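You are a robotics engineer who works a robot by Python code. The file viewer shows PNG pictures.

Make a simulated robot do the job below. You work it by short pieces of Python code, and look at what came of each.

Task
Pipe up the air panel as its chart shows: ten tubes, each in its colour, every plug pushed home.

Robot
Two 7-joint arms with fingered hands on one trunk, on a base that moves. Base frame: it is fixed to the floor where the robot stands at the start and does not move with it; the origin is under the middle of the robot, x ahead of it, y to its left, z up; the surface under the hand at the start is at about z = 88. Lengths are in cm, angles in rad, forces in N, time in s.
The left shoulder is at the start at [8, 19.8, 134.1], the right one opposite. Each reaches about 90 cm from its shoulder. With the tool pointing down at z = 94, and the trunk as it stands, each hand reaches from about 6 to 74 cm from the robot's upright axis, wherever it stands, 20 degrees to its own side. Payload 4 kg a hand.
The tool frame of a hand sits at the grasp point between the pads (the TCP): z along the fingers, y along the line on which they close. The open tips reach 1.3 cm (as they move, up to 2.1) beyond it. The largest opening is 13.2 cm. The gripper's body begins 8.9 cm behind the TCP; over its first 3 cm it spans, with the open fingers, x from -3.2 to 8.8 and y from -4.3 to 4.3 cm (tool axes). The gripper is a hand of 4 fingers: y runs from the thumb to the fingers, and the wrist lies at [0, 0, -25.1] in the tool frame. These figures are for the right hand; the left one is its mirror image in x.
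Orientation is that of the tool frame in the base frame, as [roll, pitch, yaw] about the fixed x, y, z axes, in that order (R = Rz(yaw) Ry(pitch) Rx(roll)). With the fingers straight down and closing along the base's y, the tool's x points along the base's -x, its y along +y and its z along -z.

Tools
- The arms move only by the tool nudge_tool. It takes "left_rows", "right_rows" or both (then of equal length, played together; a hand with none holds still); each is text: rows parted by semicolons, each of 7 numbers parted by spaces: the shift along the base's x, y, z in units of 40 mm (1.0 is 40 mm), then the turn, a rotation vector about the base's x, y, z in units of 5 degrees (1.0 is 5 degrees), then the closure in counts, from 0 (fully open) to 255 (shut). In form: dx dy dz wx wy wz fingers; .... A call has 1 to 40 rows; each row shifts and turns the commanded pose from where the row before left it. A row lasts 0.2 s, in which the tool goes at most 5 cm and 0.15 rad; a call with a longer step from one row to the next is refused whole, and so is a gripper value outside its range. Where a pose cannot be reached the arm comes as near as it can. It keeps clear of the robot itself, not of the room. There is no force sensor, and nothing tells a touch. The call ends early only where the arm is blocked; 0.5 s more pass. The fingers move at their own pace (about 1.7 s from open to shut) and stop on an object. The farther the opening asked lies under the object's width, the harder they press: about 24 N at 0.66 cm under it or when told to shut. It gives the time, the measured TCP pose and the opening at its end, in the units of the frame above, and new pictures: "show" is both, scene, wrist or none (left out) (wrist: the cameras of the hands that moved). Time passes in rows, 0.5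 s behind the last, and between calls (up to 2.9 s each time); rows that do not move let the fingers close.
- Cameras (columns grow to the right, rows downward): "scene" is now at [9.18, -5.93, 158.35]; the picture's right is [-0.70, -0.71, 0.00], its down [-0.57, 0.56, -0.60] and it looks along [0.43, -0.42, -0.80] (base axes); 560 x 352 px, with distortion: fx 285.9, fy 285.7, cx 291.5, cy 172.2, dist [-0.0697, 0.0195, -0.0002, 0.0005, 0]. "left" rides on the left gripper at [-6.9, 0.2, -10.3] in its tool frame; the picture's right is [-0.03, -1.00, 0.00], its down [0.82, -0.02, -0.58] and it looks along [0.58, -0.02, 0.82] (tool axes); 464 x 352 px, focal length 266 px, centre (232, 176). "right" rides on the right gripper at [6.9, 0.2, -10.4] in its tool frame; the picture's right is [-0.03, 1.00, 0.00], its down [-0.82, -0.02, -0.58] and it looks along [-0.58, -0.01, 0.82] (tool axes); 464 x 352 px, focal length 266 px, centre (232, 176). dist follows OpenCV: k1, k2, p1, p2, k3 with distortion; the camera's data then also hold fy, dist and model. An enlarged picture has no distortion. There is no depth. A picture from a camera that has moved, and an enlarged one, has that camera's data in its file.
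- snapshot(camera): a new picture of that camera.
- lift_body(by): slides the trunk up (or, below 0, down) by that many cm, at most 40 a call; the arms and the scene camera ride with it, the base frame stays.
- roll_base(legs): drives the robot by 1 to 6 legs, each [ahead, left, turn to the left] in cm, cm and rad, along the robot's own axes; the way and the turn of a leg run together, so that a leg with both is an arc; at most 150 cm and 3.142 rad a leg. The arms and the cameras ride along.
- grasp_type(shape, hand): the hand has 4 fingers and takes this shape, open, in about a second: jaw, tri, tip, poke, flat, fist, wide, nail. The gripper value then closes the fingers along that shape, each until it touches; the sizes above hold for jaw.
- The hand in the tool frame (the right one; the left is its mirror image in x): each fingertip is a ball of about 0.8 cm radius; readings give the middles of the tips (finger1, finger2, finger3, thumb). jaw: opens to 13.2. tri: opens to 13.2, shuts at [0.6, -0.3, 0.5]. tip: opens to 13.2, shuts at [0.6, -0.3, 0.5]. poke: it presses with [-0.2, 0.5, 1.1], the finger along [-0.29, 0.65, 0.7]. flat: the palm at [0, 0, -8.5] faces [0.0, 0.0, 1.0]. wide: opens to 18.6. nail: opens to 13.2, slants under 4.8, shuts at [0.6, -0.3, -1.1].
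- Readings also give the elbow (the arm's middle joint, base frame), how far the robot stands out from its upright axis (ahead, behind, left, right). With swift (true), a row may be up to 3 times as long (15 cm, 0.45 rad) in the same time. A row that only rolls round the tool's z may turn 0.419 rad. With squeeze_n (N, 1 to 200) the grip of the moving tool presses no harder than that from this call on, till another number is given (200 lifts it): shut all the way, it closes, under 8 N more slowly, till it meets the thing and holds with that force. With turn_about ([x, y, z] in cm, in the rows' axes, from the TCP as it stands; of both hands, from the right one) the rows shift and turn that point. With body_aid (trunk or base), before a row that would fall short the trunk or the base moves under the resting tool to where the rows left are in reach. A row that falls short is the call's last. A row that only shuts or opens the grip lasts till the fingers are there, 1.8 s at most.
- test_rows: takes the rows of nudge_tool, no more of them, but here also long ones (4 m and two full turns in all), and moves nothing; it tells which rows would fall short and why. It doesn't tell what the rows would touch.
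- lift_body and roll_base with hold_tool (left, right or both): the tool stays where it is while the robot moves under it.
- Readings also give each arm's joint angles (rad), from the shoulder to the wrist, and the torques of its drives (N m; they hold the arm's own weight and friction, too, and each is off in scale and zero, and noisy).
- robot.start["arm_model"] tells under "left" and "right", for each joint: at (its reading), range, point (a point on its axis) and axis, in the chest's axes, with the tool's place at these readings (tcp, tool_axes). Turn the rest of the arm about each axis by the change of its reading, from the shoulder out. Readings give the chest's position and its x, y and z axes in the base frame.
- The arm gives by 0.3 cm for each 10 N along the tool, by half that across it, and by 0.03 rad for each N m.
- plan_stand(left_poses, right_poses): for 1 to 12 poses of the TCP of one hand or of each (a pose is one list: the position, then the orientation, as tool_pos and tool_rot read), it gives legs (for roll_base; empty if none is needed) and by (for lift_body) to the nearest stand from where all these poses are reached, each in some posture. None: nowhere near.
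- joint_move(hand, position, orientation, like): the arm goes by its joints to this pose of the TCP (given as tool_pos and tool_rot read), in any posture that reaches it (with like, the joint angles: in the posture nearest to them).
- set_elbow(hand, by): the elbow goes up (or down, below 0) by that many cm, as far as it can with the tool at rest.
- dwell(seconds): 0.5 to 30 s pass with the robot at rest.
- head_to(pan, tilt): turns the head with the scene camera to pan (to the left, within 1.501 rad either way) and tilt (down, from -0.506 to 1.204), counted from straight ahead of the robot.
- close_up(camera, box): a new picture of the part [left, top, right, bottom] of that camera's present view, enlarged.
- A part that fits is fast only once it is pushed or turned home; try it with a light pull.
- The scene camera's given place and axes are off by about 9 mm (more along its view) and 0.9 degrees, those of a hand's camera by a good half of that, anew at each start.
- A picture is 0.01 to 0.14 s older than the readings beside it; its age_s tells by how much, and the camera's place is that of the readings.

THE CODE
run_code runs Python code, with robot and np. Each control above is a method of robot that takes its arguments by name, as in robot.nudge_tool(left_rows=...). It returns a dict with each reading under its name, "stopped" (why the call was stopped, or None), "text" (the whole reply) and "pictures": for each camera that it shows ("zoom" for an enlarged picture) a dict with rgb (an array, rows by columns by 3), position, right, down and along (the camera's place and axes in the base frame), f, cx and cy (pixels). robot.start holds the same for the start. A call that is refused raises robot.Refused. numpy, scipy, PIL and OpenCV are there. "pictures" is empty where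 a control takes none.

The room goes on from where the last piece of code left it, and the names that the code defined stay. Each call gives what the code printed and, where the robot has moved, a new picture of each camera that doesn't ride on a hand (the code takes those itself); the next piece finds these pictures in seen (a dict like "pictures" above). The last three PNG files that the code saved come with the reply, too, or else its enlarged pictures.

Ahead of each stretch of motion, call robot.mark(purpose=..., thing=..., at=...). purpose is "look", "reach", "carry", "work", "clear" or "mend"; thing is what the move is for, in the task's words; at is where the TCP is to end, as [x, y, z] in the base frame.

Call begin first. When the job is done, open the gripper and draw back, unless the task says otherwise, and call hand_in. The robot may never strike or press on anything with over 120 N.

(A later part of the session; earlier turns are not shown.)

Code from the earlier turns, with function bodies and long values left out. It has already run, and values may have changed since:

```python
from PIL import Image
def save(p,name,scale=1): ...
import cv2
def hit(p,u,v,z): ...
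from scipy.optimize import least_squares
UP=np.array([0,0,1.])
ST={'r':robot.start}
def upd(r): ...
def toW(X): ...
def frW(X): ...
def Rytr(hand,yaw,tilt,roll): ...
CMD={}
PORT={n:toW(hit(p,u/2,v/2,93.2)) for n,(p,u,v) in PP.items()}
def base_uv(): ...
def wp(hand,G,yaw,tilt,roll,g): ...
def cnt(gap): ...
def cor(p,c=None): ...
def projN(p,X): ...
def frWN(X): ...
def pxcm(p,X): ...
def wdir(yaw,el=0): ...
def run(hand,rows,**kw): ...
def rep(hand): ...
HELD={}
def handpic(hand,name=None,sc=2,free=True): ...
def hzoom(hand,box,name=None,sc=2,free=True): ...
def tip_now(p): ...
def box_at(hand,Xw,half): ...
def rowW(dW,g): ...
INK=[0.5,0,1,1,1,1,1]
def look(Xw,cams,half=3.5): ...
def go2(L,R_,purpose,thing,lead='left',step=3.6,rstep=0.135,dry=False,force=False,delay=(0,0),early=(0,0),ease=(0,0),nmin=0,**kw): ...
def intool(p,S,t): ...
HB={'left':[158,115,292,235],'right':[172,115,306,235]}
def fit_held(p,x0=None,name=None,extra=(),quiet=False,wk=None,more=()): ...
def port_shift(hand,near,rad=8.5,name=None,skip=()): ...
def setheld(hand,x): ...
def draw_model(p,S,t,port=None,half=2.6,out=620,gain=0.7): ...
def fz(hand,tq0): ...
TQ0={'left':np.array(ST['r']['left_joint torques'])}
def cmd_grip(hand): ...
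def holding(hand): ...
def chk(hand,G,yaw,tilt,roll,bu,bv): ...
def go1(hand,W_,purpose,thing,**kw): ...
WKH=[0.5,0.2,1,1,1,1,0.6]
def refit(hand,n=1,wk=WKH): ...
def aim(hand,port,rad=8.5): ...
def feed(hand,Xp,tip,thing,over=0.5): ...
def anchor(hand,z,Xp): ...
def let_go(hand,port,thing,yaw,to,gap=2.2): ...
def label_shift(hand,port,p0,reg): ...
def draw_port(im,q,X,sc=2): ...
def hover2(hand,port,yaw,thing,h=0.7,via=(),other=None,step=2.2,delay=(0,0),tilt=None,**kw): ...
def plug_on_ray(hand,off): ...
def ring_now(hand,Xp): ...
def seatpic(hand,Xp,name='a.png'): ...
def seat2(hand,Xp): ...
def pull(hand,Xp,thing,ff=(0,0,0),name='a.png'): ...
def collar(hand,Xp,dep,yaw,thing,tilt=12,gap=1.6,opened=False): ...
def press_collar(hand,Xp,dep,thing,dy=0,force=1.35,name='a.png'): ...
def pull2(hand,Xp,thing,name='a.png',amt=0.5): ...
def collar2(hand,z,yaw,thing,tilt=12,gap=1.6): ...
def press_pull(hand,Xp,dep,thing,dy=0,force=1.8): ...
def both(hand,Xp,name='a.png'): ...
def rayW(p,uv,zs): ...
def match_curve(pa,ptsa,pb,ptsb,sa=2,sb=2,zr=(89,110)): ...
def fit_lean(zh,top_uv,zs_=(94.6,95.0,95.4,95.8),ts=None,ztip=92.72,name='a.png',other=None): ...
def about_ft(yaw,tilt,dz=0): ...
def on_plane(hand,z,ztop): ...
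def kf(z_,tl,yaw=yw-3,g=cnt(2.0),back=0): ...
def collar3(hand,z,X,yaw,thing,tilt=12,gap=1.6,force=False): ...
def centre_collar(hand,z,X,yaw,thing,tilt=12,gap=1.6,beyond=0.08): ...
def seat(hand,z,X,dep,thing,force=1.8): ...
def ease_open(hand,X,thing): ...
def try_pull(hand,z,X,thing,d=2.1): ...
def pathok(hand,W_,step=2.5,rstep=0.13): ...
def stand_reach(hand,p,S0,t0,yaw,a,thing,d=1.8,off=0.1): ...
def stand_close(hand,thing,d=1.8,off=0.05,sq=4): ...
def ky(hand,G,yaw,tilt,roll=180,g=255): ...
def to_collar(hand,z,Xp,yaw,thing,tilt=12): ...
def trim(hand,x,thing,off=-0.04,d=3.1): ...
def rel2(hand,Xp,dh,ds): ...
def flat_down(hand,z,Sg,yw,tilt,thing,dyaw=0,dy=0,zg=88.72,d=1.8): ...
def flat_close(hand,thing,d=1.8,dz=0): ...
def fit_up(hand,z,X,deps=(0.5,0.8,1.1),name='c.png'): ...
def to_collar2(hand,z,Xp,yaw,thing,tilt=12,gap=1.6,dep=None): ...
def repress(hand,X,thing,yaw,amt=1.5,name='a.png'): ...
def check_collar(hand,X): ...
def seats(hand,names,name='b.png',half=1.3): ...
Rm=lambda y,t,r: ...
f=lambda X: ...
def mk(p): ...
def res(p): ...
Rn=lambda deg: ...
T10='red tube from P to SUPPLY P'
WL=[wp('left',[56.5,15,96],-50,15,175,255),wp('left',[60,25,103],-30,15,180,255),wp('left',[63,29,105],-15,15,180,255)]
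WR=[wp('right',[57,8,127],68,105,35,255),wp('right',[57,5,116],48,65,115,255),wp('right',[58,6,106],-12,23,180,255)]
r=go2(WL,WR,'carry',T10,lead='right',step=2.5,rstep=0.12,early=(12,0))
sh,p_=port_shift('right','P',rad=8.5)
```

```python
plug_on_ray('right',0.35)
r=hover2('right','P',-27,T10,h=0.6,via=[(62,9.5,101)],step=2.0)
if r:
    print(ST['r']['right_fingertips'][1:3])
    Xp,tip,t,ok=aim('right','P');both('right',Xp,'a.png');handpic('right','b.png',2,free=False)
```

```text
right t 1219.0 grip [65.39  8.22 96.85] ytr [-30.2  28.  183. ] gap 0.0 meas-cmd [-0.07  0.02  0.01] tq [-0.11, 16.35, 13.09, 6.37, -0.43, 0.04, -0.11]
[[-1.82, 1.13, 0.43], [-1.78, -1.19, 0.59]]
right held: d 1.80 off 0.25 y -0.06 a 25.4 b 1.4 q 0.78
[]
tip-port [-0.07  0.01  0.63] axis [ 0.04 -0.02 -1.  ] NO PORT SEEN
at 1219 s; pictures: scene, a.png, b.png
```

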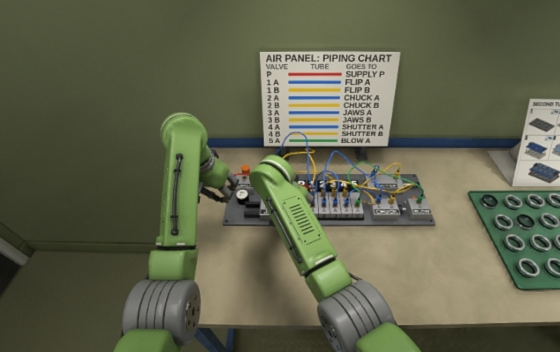

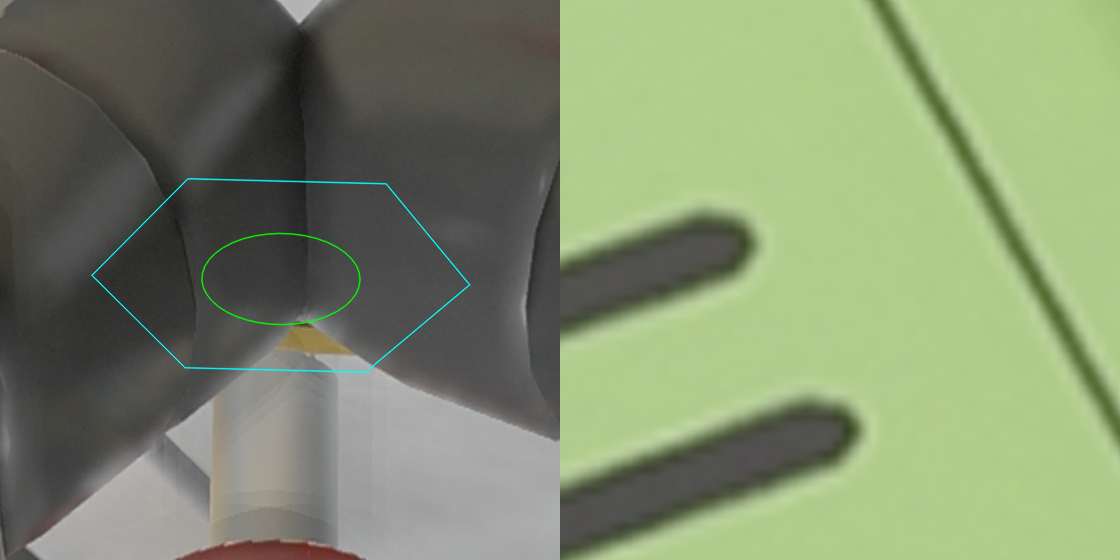

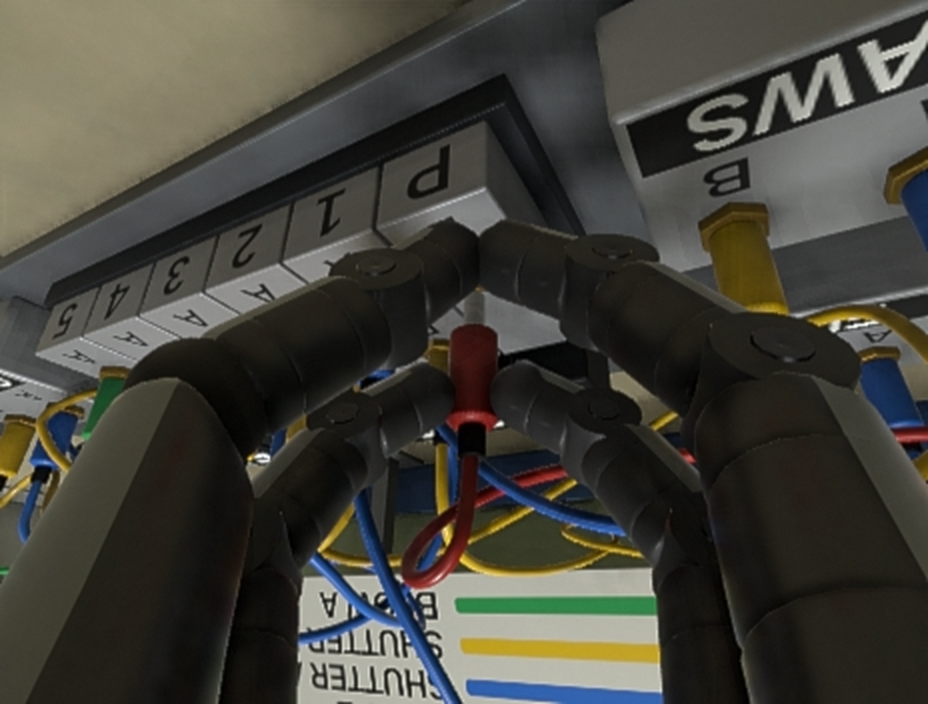

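```python
Xp=PORT['P']+np.array([-0.11,0.13,0])
zl=look(Xp+[0,0,0.8],['left'],2.2)[0]
im1=draw_model(zl,tip-1.28*t,t,port=Xp,half=2.2,out=620)
zj=look(PORT['JB'],['right'],1.6)[0];qj=cor(zj);im2=cv2.resize(np.clip(255*(np.asarray(zj['rgb'])/255.)**0.6,0,255).astype(np.uint8),None,fx=2,fy=2,interpolation=cv2.INTER_CUBIC);draw_port(im2,qj,PORT['JB']+np.array([-0.11,0.13,0]))
Image.fromarray(np.hstack([im1,im2[42:662,154:774]])).save('a.png')
```

```text
at 1219 s; pictures: a.png
```

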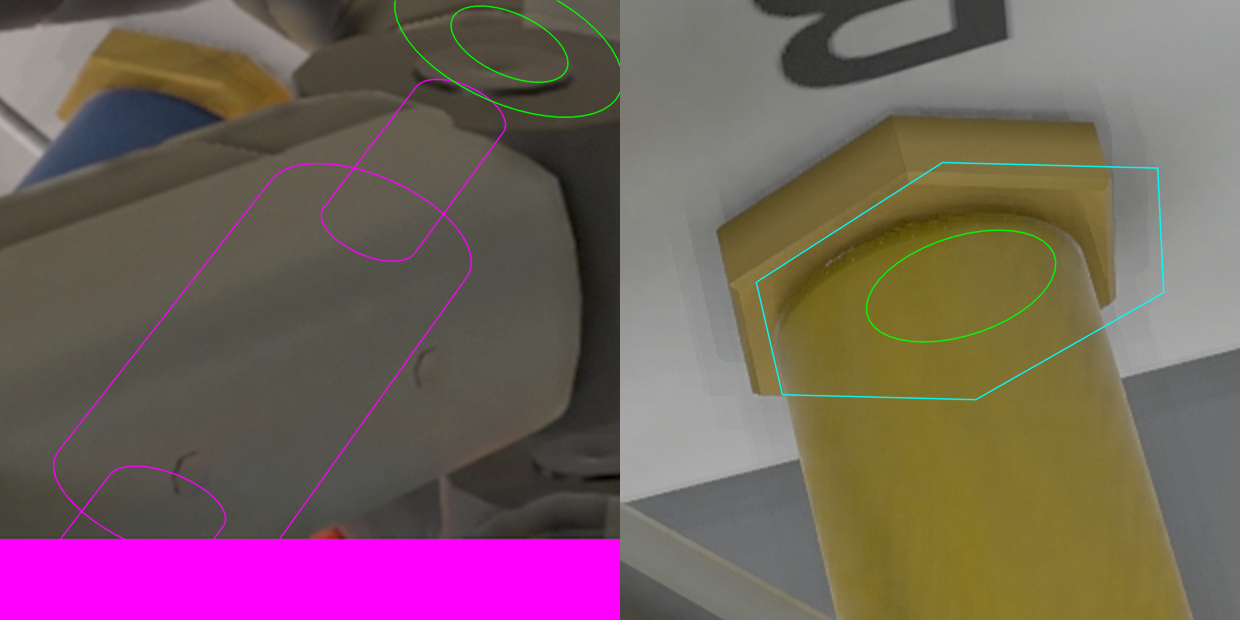

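```python
ze=hzoom('right',[165,60,285,151],free=False);save(ze,'a.png',2)
zt=hzoom('right',box_at('right',Xp,1.3));both('right',Xp,'b.png')
```

```text
at 1219 s; pictures: a.png, b.png
```

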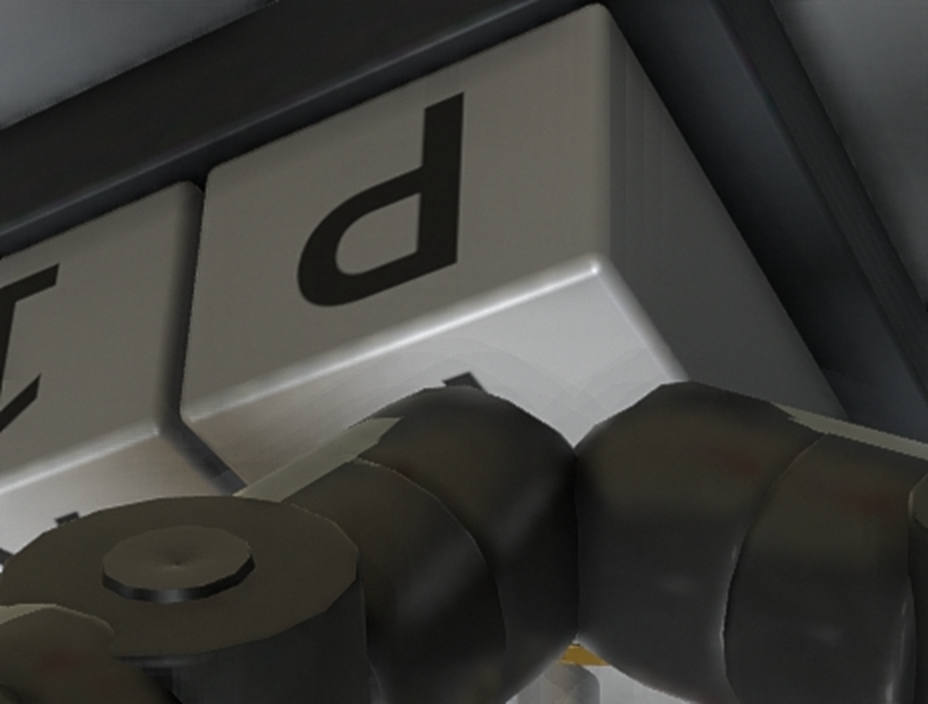

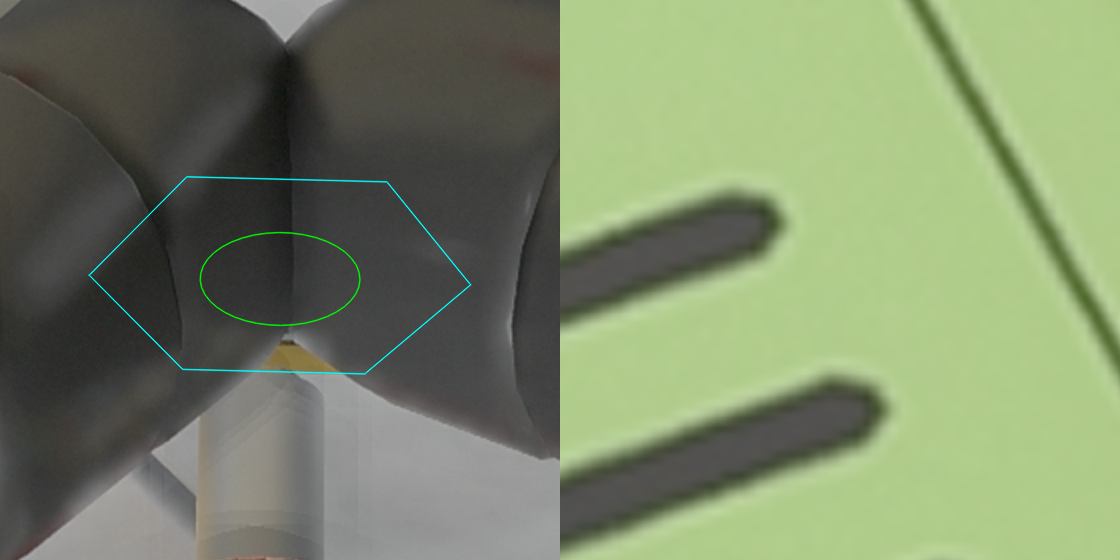

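```python
q=cor(ze);A_=[toW(hit(q,a/2,b/2,92.68)) for a,b in ((596,267),(187,418),(159,431))];print(np.round(A_,2),(A_[0]+A_[1])/2,Xp,PORT['P'],PORT['1A'])
for i in range(2):
    z=refit('right');print(tip_now(z)[0]-Xp)
```

```text
[[63.05  9.62 92.68]
 [63.01  6.53 92.68]
 [63.03  6.28 92.68]] [63.03  8.08 92.68] [65.63  8.11 93.13] [65.74  7.98 93.13] [65.69  4.58 93.13]
right held: d 1.79 off 0.24 y -0.06 a 25.3 b 1.4 q 0.78
[-0.01 -0.11  0.63]
right held: d 1.79 off 0.24 y -0.06 a 25.3 b 1.4 q 0.78
[-0.02 -0.11  0.63]
at 1219 s; pictures: 2793_zoom.png, 2794_zoom.png
```

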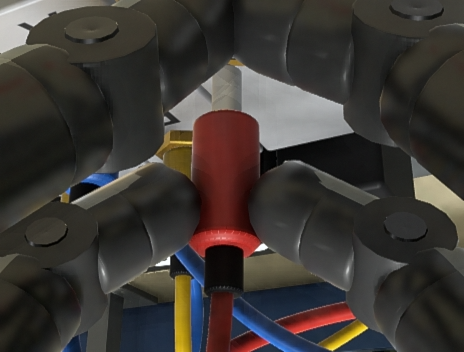

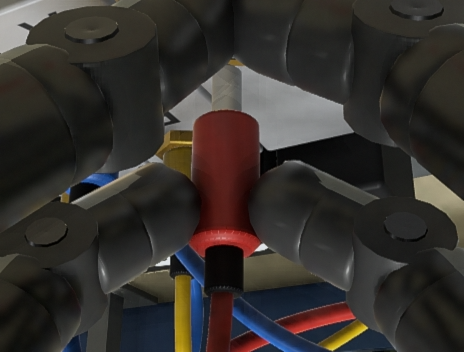

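```python
Xp=np.array([65.62,8.08,93.13]);tip,t=tip_now(z)
z=feed('right',Xp,tip,T10,over=0.7);print(ST['r']['right_fingertips'][1:3]);both('right',Xp,'a.png');fit_held(z,HELD['right']['x'],'b.png',wk=INK)
```

```text
right held: d 1.83 off 0.47 y -0.07 a 25.8 b 1.1 q 0.86
t 1220.3 F [-0.7 -0.1  4.1] tip-port [ 0.15 -0.03 -0.44] axis [ 0.03 -0.02 -1.  ]
[[-1.82, 1.13, 0.43], [-1.76, -1.21, 0.46]]
right held: d 1.83 off 0.47 y -0.07 a 25.8 b 1.1 q 0.86
at 1221 s; pictures: scene, a.png, b.png
```

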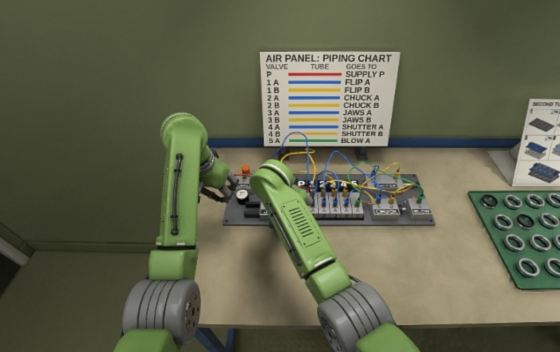

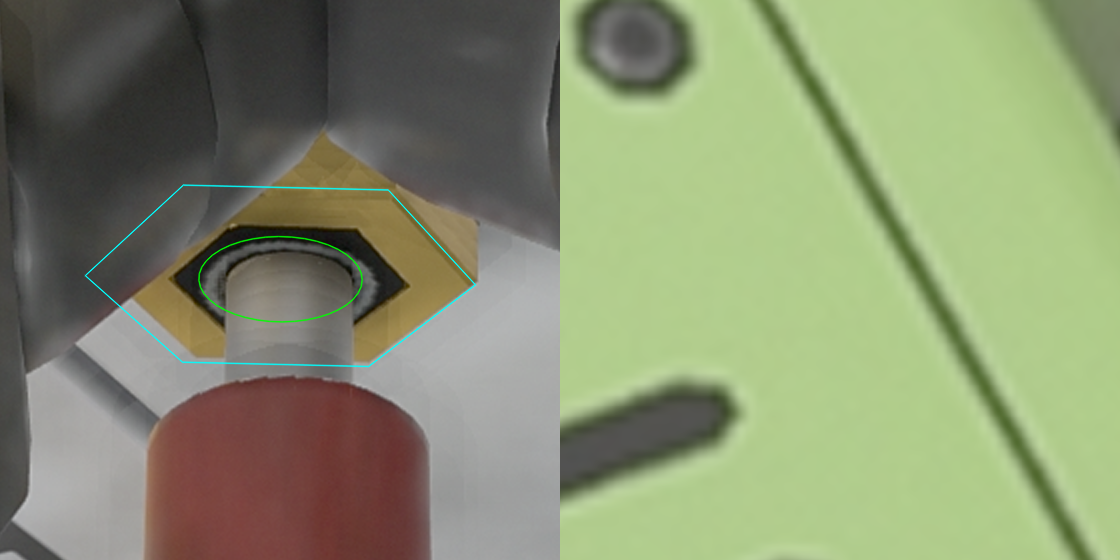

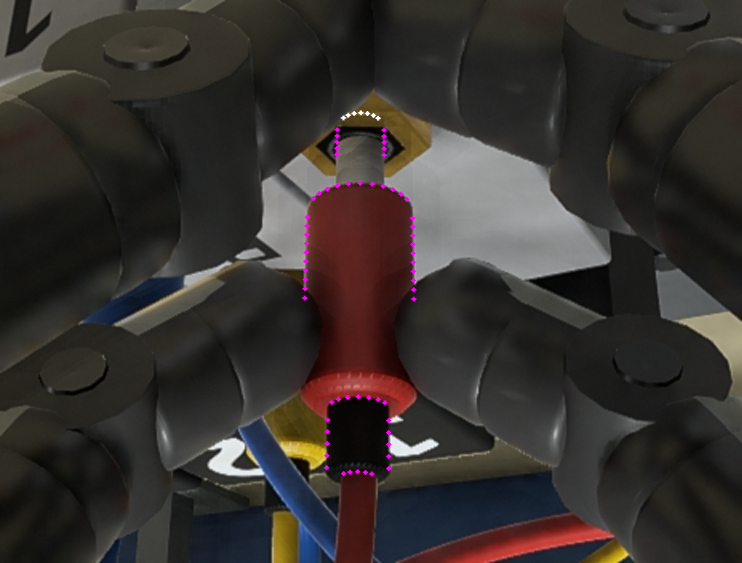

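```python
robot.mark(purpose='work',thing=T10,at=list((CMD['right'][0]+[0,0,-0.2]).round(1)))
run('right',[rowW([0.0,0.02,-0.2],255)]);print(fz('right',TQ0['right']).round(1))
z=refit('right',wk=INK);print(anchor('right',z,Xp),tip_now(z)[1]);both('right',Xp,'a.png')
```

```text
[-0.9  0.   4.8]
right held: d 1.79 off 0.45 y -0.07 a 25.6 b 0.9 q 0.85
in tool: d 1.66 off 0.24 y -0.07 a 25.6 b 0.9
anchored by -0.25, depth 0.45
0.4538036512751126 [ 0.04 -0.03 -1.  ]
at 1221 s; pictures: scene, a.png
```

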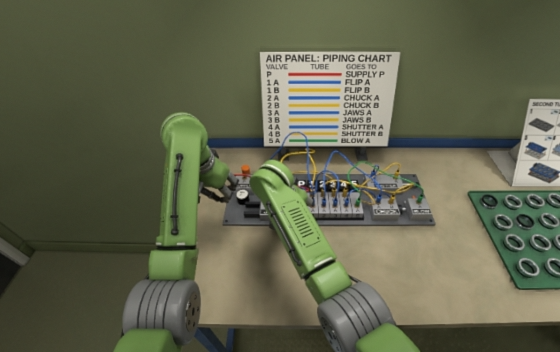

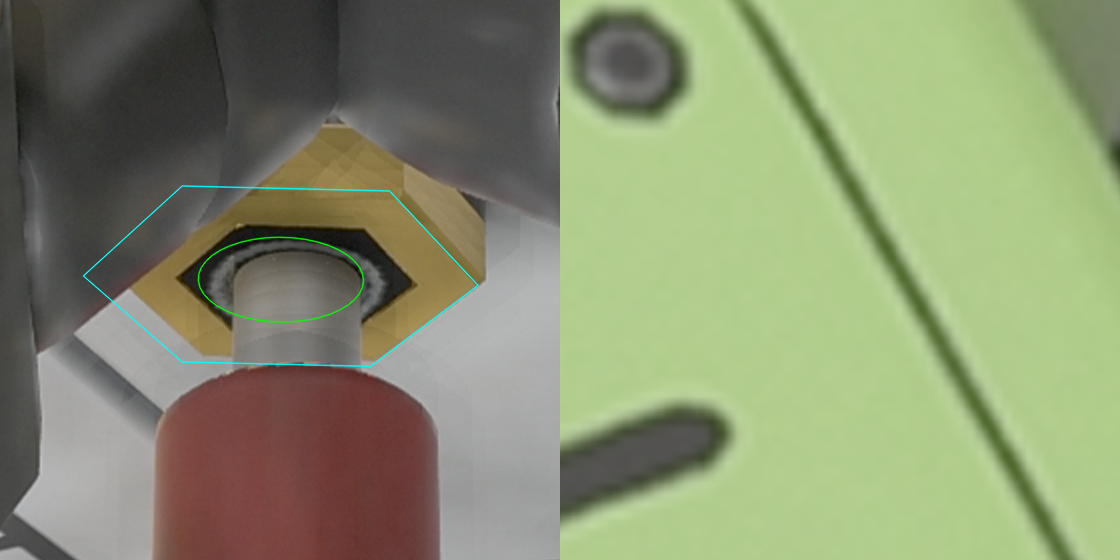

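```python
z_,X3,dep=to_collar2('right',z,Xp,-27,T10,tilt=14,dep=0.45)
print(X3,dep,HELD['right']['x'],HELD['right']['q'],holding('left'))
```

```text
ring [0.08 0.03 0.  ] 0.7
in tool: d 1.79 off 0.46 y -0.07 a 25.7 b 0.9
depth 0.58 axis [ 0.04 -0.03 -1.  ] shift [ 0.23 -0.03] q 0.85
in tool: d 1.66 off 0.24 y -0.07 a 25.7 b 0.9
anchored by -0.25, depth 0.46
right t 1223.8 grip [65.49  8.07 97.15] ytr [-27.2  13.9 180.4] gap 1.65 meas-cmd [-0.14  0.01  0.07] tq [-0.08, 17.44, 13.2, 6.48, -0.1, 0.0, 0.05]
ring [0.17 0.01 0.  ] 1.4
in tool: d 3.35 off 0.22 y 0.15 a 12.1 b -0.5
depth 0.51 axis [ 0.03 -0.02 -1.  ] shift [0.03 0.01] q 0.82
in tool: d 3.33 off 0.20 y 0.15 a 12.1 b -0.5
anchored by -0.04, depth 0.49
[ 0.03 -0.02 -1.  ]
[65.79  8.09 93.13] 0.48829872908297123 [ 3.33  0.2   0.15  0.4  -0.02] 0.8175942083949935 True
at 1224 s; pictures: scene, c.png
```

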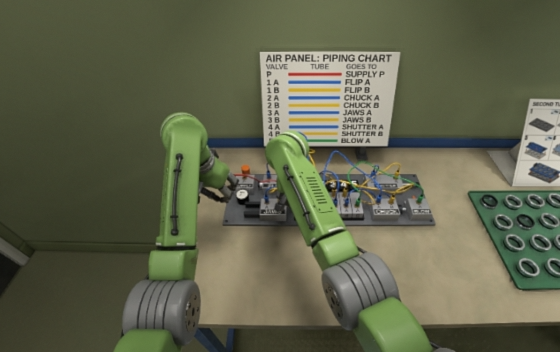

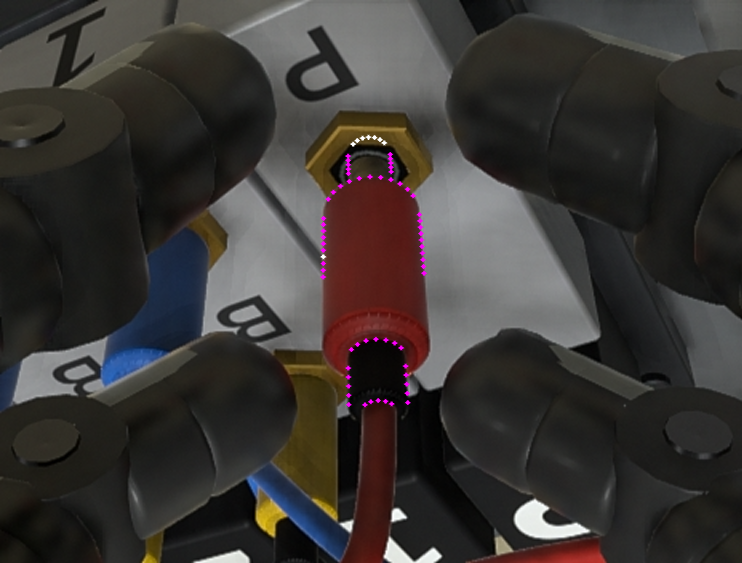

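```python
FFU=0.2
x=HELD['right']['x'].copy();x[2]=0.11
trim('right',x,T10,off=0.06,d=3.15)
ok=press_pull('right',X3,dep,T10,dy=0);print(ok)
z=hzoom('left',[HB['left'][0]-4,112,HB['left'][2]+4,250],free=False);fit_held(z,HELD['left']['x'],'c.png',wk=WKH)
```

```text
pressed: grip [65.74  8.05 95.88] lag [ 0.42 -0.17  1.39] F [ 1.3 -3.5 20.7] tips [[-1.83, 1.07, 0.52], [-1.81, -0.92, 0.51]]
drop 1.15 (wanted 0.79)
pull: grip [65.61  7.98 96.2 ] rise 0.31 lag [ 0.09 -0.25 -0.14] F [ 0.  -1.4 -3.1]
True
left held: d 1.93 off 0.03 y 0.06 a 26.4 b -1.6 q 0.79
at 1231 s; pictures: scene, b.png, a.png, c.png
```

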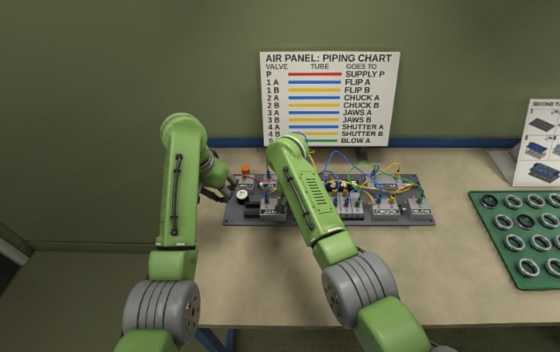

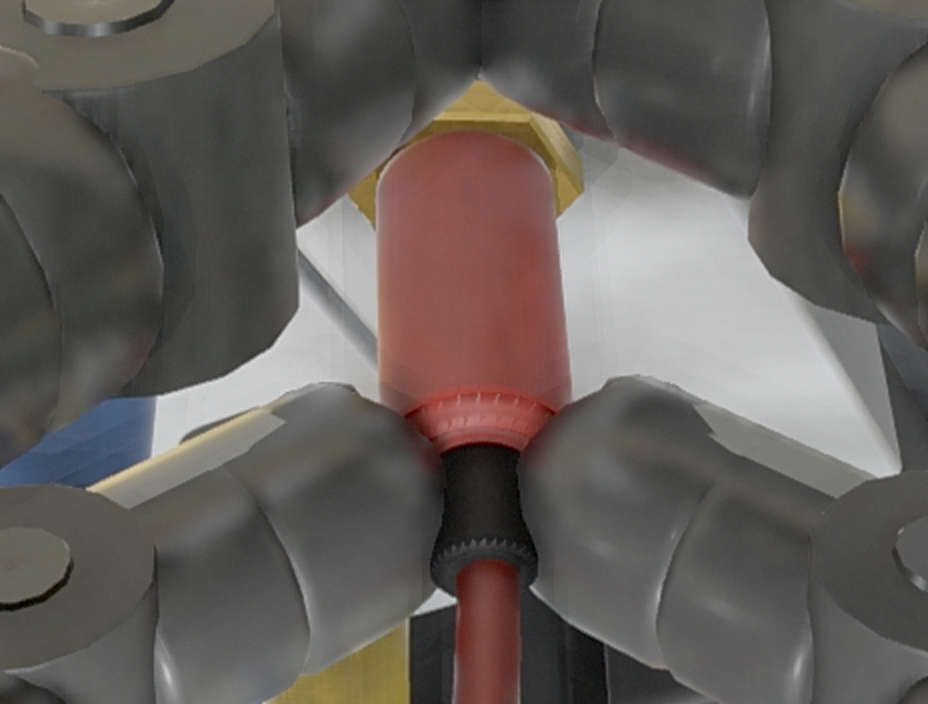

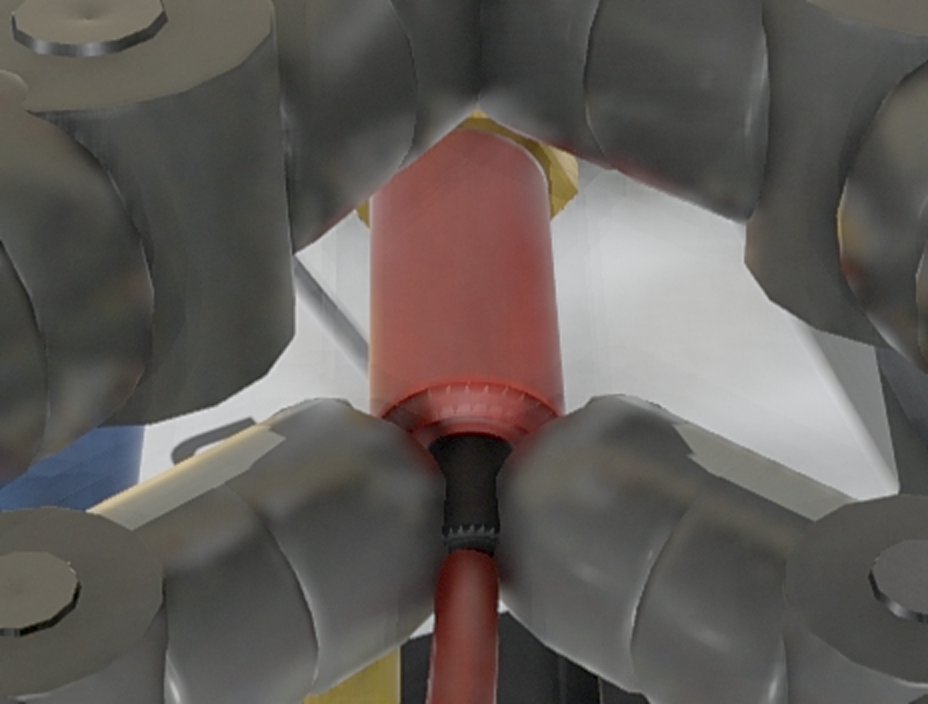

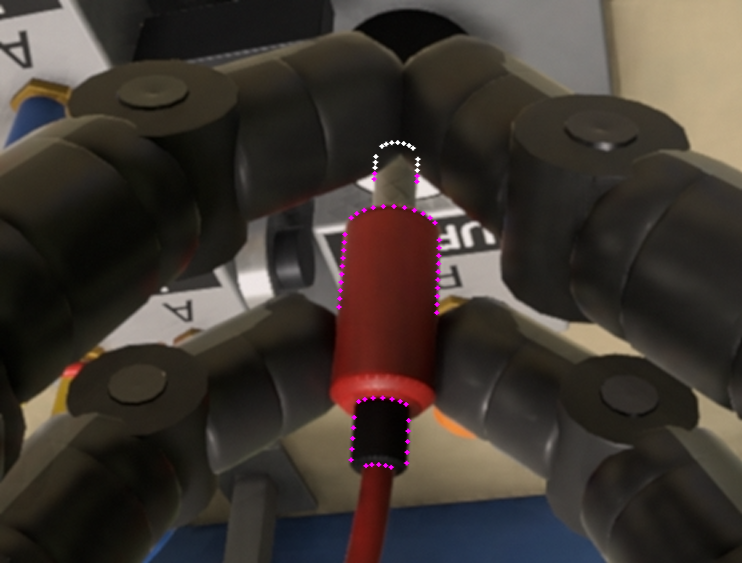

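```python
WRr=let_go('right','P',T10,-27,np.array([55,-5,104.]),gap=1.9);seatpic('right',X3,'a.png')
for y_,tl in ((-28,26),(-28,16),(-20,16),(-20,18),(-12,16)): print(y_,tl,chk('left',PORT['SUP']+[0,0,3.5],y_,tl,180,*base_uv()[:2]))
sh,p_=port_shift('left','SUP',rad=10);print(sh)
```

```text
-0.658054872749728 205.63813976740917
-28 26 (False, array([ 60.,  27.,  34.,  21., 123.,  59.]))
-28 16 (False, array([ 63.,  30.,  38.,  20., 124.,  70.]))
-20 16 (False, array([ 62.,  30.,  37.,  19., 124.,  69.]))
-20 18 (False, array([ 61.,  29.,  37.,  19., 124.,  67.]))
-12 16 (False, array([ 62.,  29.,  37.,  19., 124.,  68.]))
[]
None
at 1233 s; pictures: scene, a.png
```

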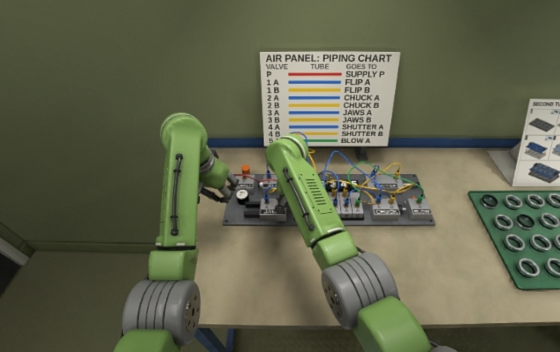

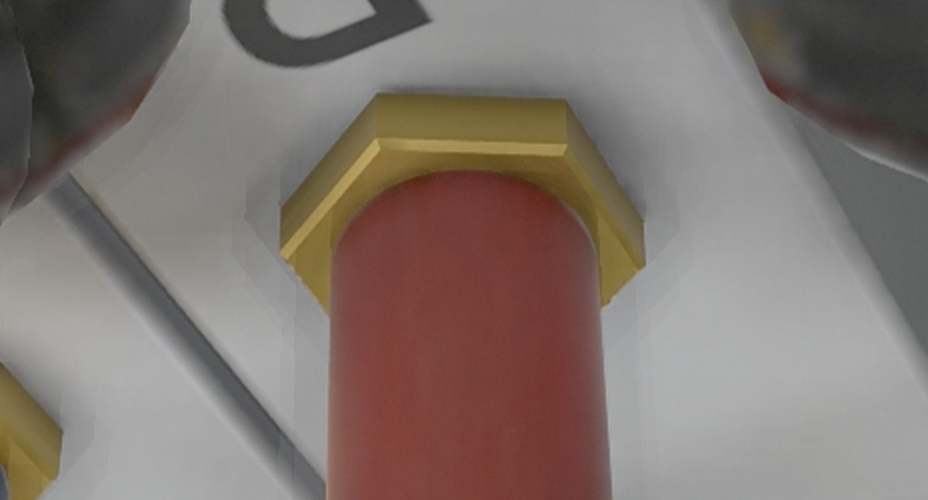

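```python
z=refit('left');plug_on_ray('left',-0.18)
g=cmd_grip('right')
WR=[wp('right',g-1.4*wdir(-27)+[0,0,1.2],-27,14,180,cnt(1.9)),wp('right',g-6*wdir(-20)+[0,0,4.5],-25,15,180,cnt(1.9)),wp('right',[52,-9,105],0,20,180,cnt(3))]
print(pathok('right',WR))
r=hover2('left','SUP',-28,T10,h=0.7,via=[(74.5,28,103)],other=WR,step=2.0)
if r:
    print(ST['r']['left_fingertips'][1:3])
    z=hzoom('left',[HB['left'][0]-4,112,HB['left'][2]+4,250],free=False);fit_held(z,HELD['left']['x'],wk=WKH);plug_on_ray('left',-0.18);tip,t=tip_now(z);print(tip-PORT['SUP'],t)
    both('left',PORT['SUP'],'a.png');handpic('left','b.png',2,free=False);zs=look(np.array([72,18,96]),['scene'],11)[0];save(zs,'c.png',2)
```

```text
left held: d 1.91 off -0.01 y 0.06 a 27.0 b -1.8 q 0.79
(False, 15, 'Dmax 55 outmin 9.5 bend 112')
left t 1237.4 grip [77.7  26.65 96.84] ytr [-32.3  26.8 176.3] gap 0.32 meas-cmd [-0.15 -0.12 -0.07] tq [0.69, 19.54, 12.23, 5.87, 0.5, 0.41, 0.06]
right t 1237.4 grip [ 52.13  -9.18 104.86] ytr [  0.3  19.7 179.4] gap 2.91 meas-cmd [ 0.13 -0.17 -0.13] tq [-0.52, 9.05, 11.3, 5.59, -0.09, 0.26, 0.04]
[[1.77, 1.22, 0.52], [1.78, -1.11, 0.62]]
left held: d 1.95 off 0.02 y 0.06 a 26.7 b -1.8 q 0.84
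[-0.11 -0.17  0.6 ] [ 0.  0. -1.]
at 1237 s; pictures: scene, a.png, b.png, c.png
```

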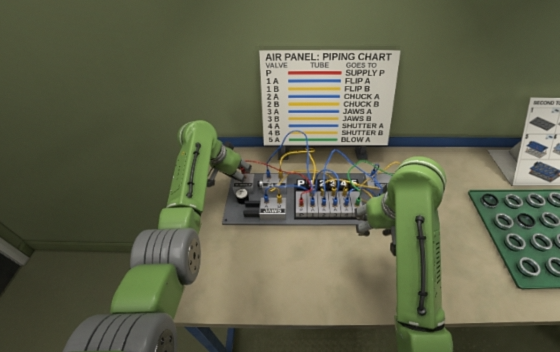

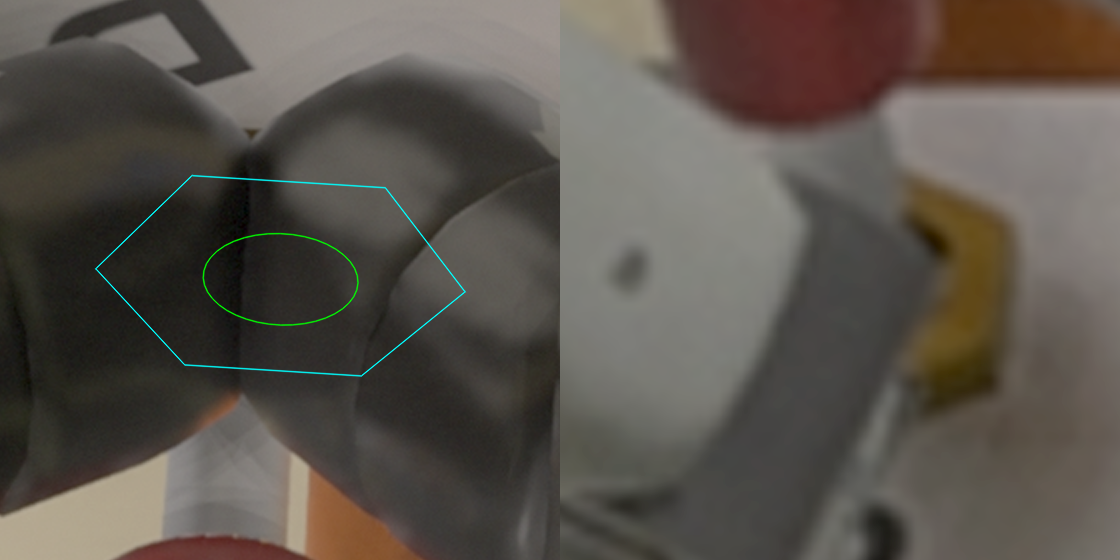

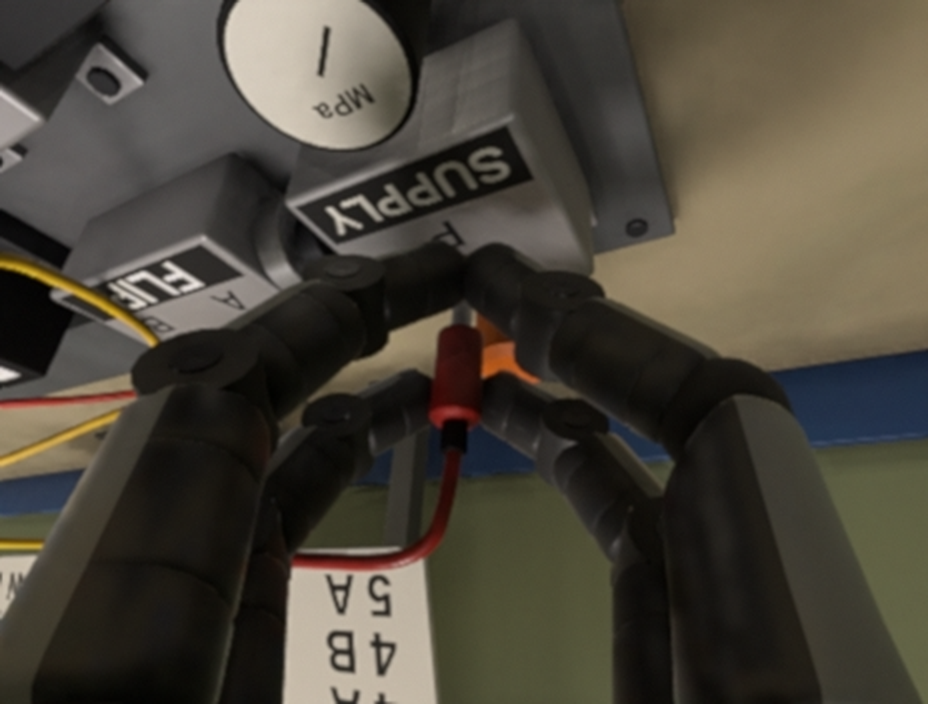

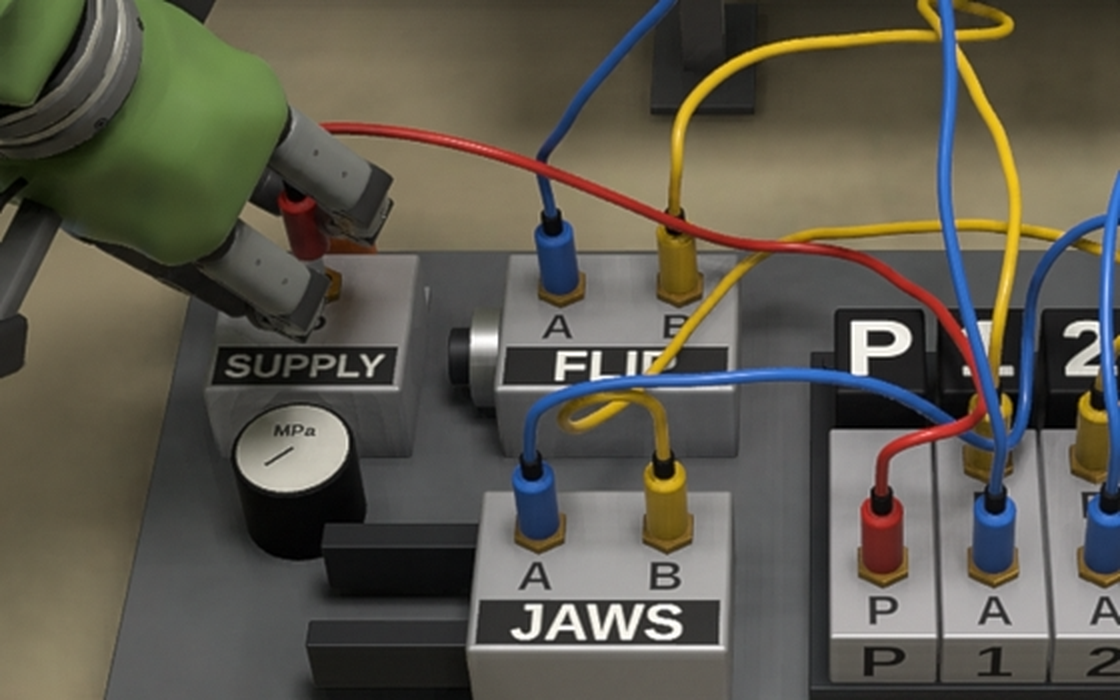

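```python
p0=handpic('left',free=False)
try:
    sh=label_shift('left','SUP',p0,(73.0,76.8,23.6,30.0));print('label',sh)
except Exception as e: print('ERR',e)
zb=hzoom('left',[135,45,305,174],free=False);save(zb,'a.png',2)
```

```text
(array([ 0.12, -0.08,  0.  ]), 0.6969483494758606)
(array([ 0.12, -0.08,  0.  ]), 0.7075645327568054)
label [ 0.12 -0.08  0.  ]
at 1237 s; pictures: a.png
```

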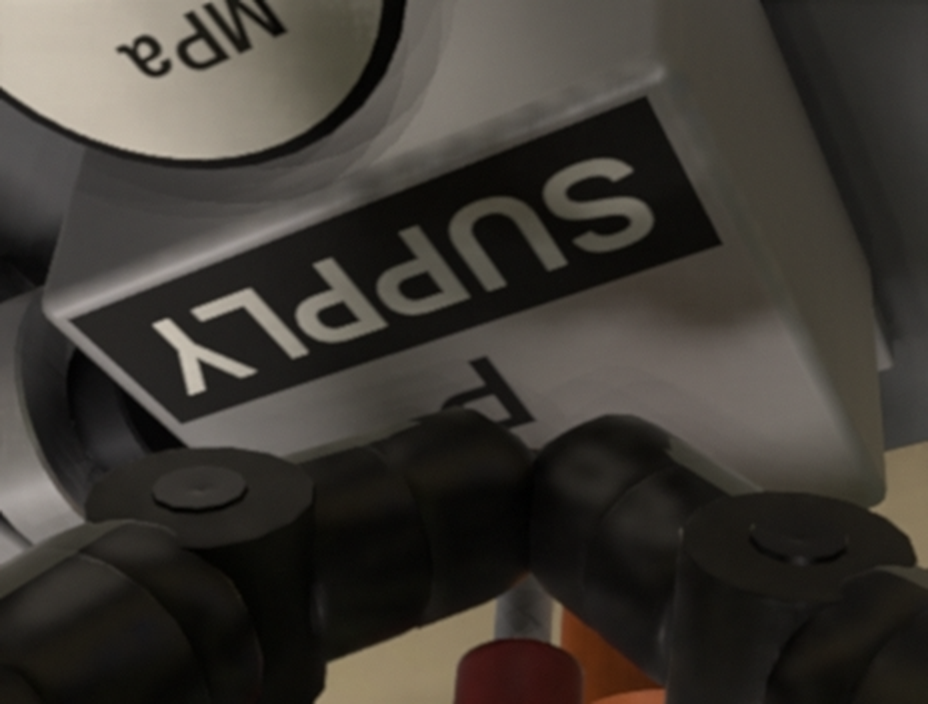

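```python
q=cor(zb);L_=np.array([toW(hit(q,a/2,b/2,92.72)) for a,b in ((68,320),(647,95),(722,243),(181,423))]);print(L_.round(2),L_.mean(0),PORT['SUP'])
Xq=PORT['SUP']+sh
zs=look(PORT['SUP'],['scene'],1.3)[0];qs=cor(zs);k=pxcm(qs,frW(PORT['SUP']));f=lambda X:projN(qs,frWN(X))*200/k
z=refit('left');x0=HELD['left']['x'].copy();o=toW(cor(z)['position']);tip,t=tip_now(z);S_=tip-1.28*t
def res(p):
    S,tt=mk(p);P=f(np.array([Xq,S,S+1.25*tt]));return np.r_[(P[1]-P[0]-[-56,-237])/[8,12],(P[2,0]-P[0,0]+13)/8,(p[1]-26.7)/2.5,(p[0]+0.25)/0.2]
s_=least_squares(res,[0,27]);print(s_.x,s_.fun.round(1));S,tt=mk(s_.x);x=intool(z,S,tt);tip=S+1.28*tt;print('tip-port',tip-Xq,'axis',tt)
```

```text
[[73.46 23.81 92.72]
 [73.52 29.77 92.72]
 [75.18 29.75 92.72]
 [75.11 23.81 92.72]] [74.32 26.78 92.72] [77.66 26.8  93.13]
left held: d 1.93 off -0.02 y 0.06 a 26.3 b -1.8 q 0.83
[-0.31 26.08] [ 0.7  1.3 -0.3 -0.2 -0.3]
in tool: d 1.77 off -0.30 y 0.05 a 26.1 b -1.8
tip-port [-0.31 -0.05  0.66] axis [ 0.01 -0.01 -1.  ]
at 1237 s; pictures: 2852_zoom.png, 2853_zoom.png
```

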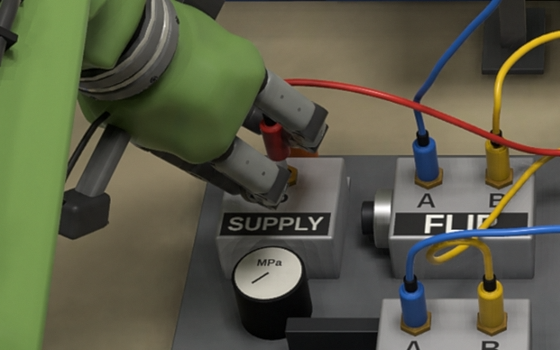

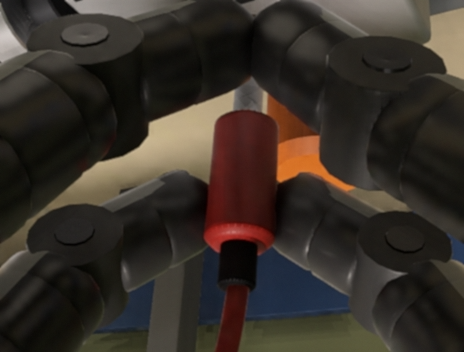

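```python
setheld('left',x);Xp=Xq+np.array([-0.02,0.03,0])
z=feed('left',Xp,tip,T10,over=0.8);print(ST['r']['left_fingertips'][1:3]);both('left',Xp,'a.png');fit_held(z,HELD['left']['x'],'b.png',wk=INK);dep=anchor('left',z,Xp)
```

```text
left held: d 1.75 off -0.23 y 0.04 a 28.0 b -1.1 q 0.71
t 1238.5 F [-0.6  0.1  4.4] tip-port [ 0.03  0.02 -0.52] axis [-0.02 -0.   -1.  ]
[[1.77, 1.22, 0.52], [1.78, -1.11, 0.62]]
left held: d 1.74 off -0.24 y 0.04 a 28.0 b -1.1 q 0.71
in tool: d 1.74 off -0.24 y 0.04 a 28.0 b -1.1
anchored by -0.00, depth 0.51
at 1239 s; pictures: scene, a.png, b.png
```

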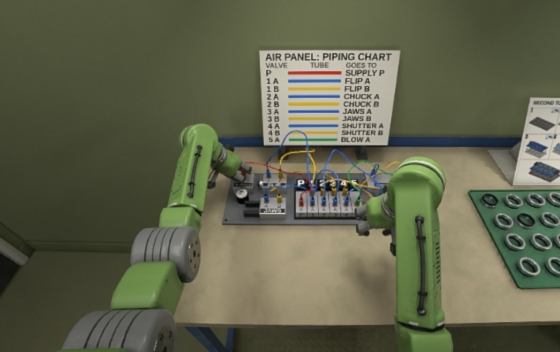

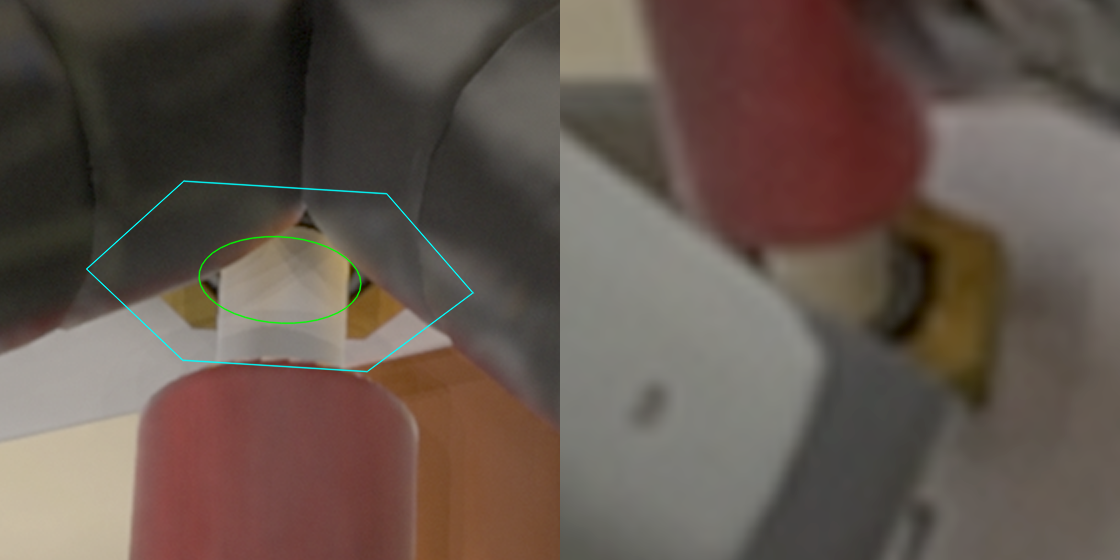

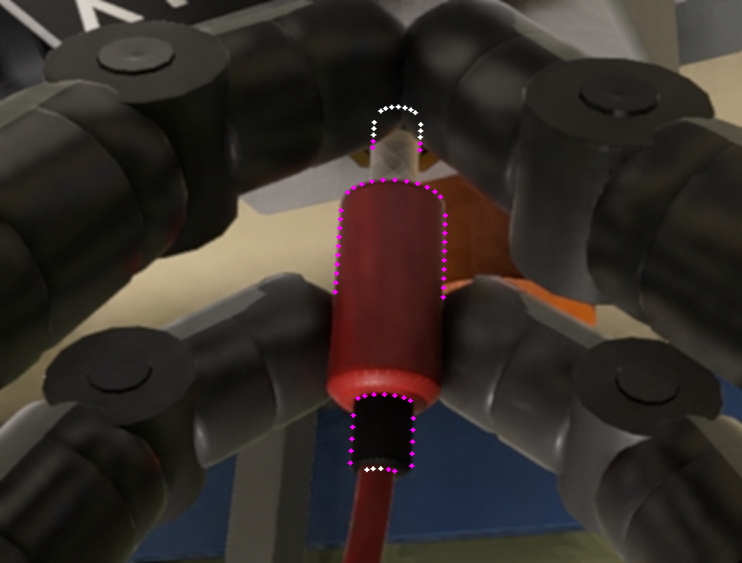

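```python
robot.mark(purpose='work',thing=T10,at=list((CMD['left'][0]+[0,0,-0.15]).round(1)))
run('left',[rowW([-0.03,0.0,-0.15],255)]);print(fz('left',TQ0['left']).round(1));rep('left')
X=Xp+np.array([-0.08,0.04,0]);G=X+[0,0,4.4-0.47]-0.02*wdir(-28)
robot.mark(purpose='work',thing=T10,at=list(frW(G).round(1)))
run('left',[rowW([0,0,0.2],255),rowW([0,0,0],cnt(1.6))])
r=go1('left',[(G,Rytr('left',-25,16,180),cnt(1.6))],'work',T10,step=0.7,rstep=0.09,force=True)
z=hzoom('left',[HB['left'][0],105,HB['left'][2],235],free=False);fit_held(z,intool(z,X+[0,0,0.8],-UP),'c.png',wk=INK)
zt,(X3,uv,sc)=ring_now('left',X);print(X3-X,sc);X3=X3 if sc>0.9 else X;dep=anchor('left',z,X3);print(tip_now(z)[1]);both('left',X3,'a.png')
```

```text
[0.3 0.1 3.3]
left t 1239.1 grip [78.06 26.77 95.47] ytr [-32.2  27.1 176.3] gap 0.31 meas-cmd [-0.04 -0.08  0.16] tq [0.12, 16.91, 9.77, 5.08, 0.2, 0.02, 0.03]
left t 1241.2 grip [77.69 26.69 96.97] ytr [-25.6  15.6 179.5] gap 1.66 meas-cmd [ 0.03 -0.12 -0.08] tq [0.13, 21.13, 11.9, 6.14, 0.33, 0.26, -0.03]
in tool: d 2.97 off 0.01 y -0.14 a 15.7 b -0.0
left held: d 3.08 off -0.08 y -0.24 a 12.5 b -0.1 q 0.68
[0.14 0.01 0.  ] 0.999026894569397
in tool: d 3.08 off -0.08 y -0.24 a 12.5 b -0.1
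anchored by -0.00, depth 0.59
[ 0.05 -0.02 -1.  ]
at 1241 s; pictures: scene, c.png, a.png
```

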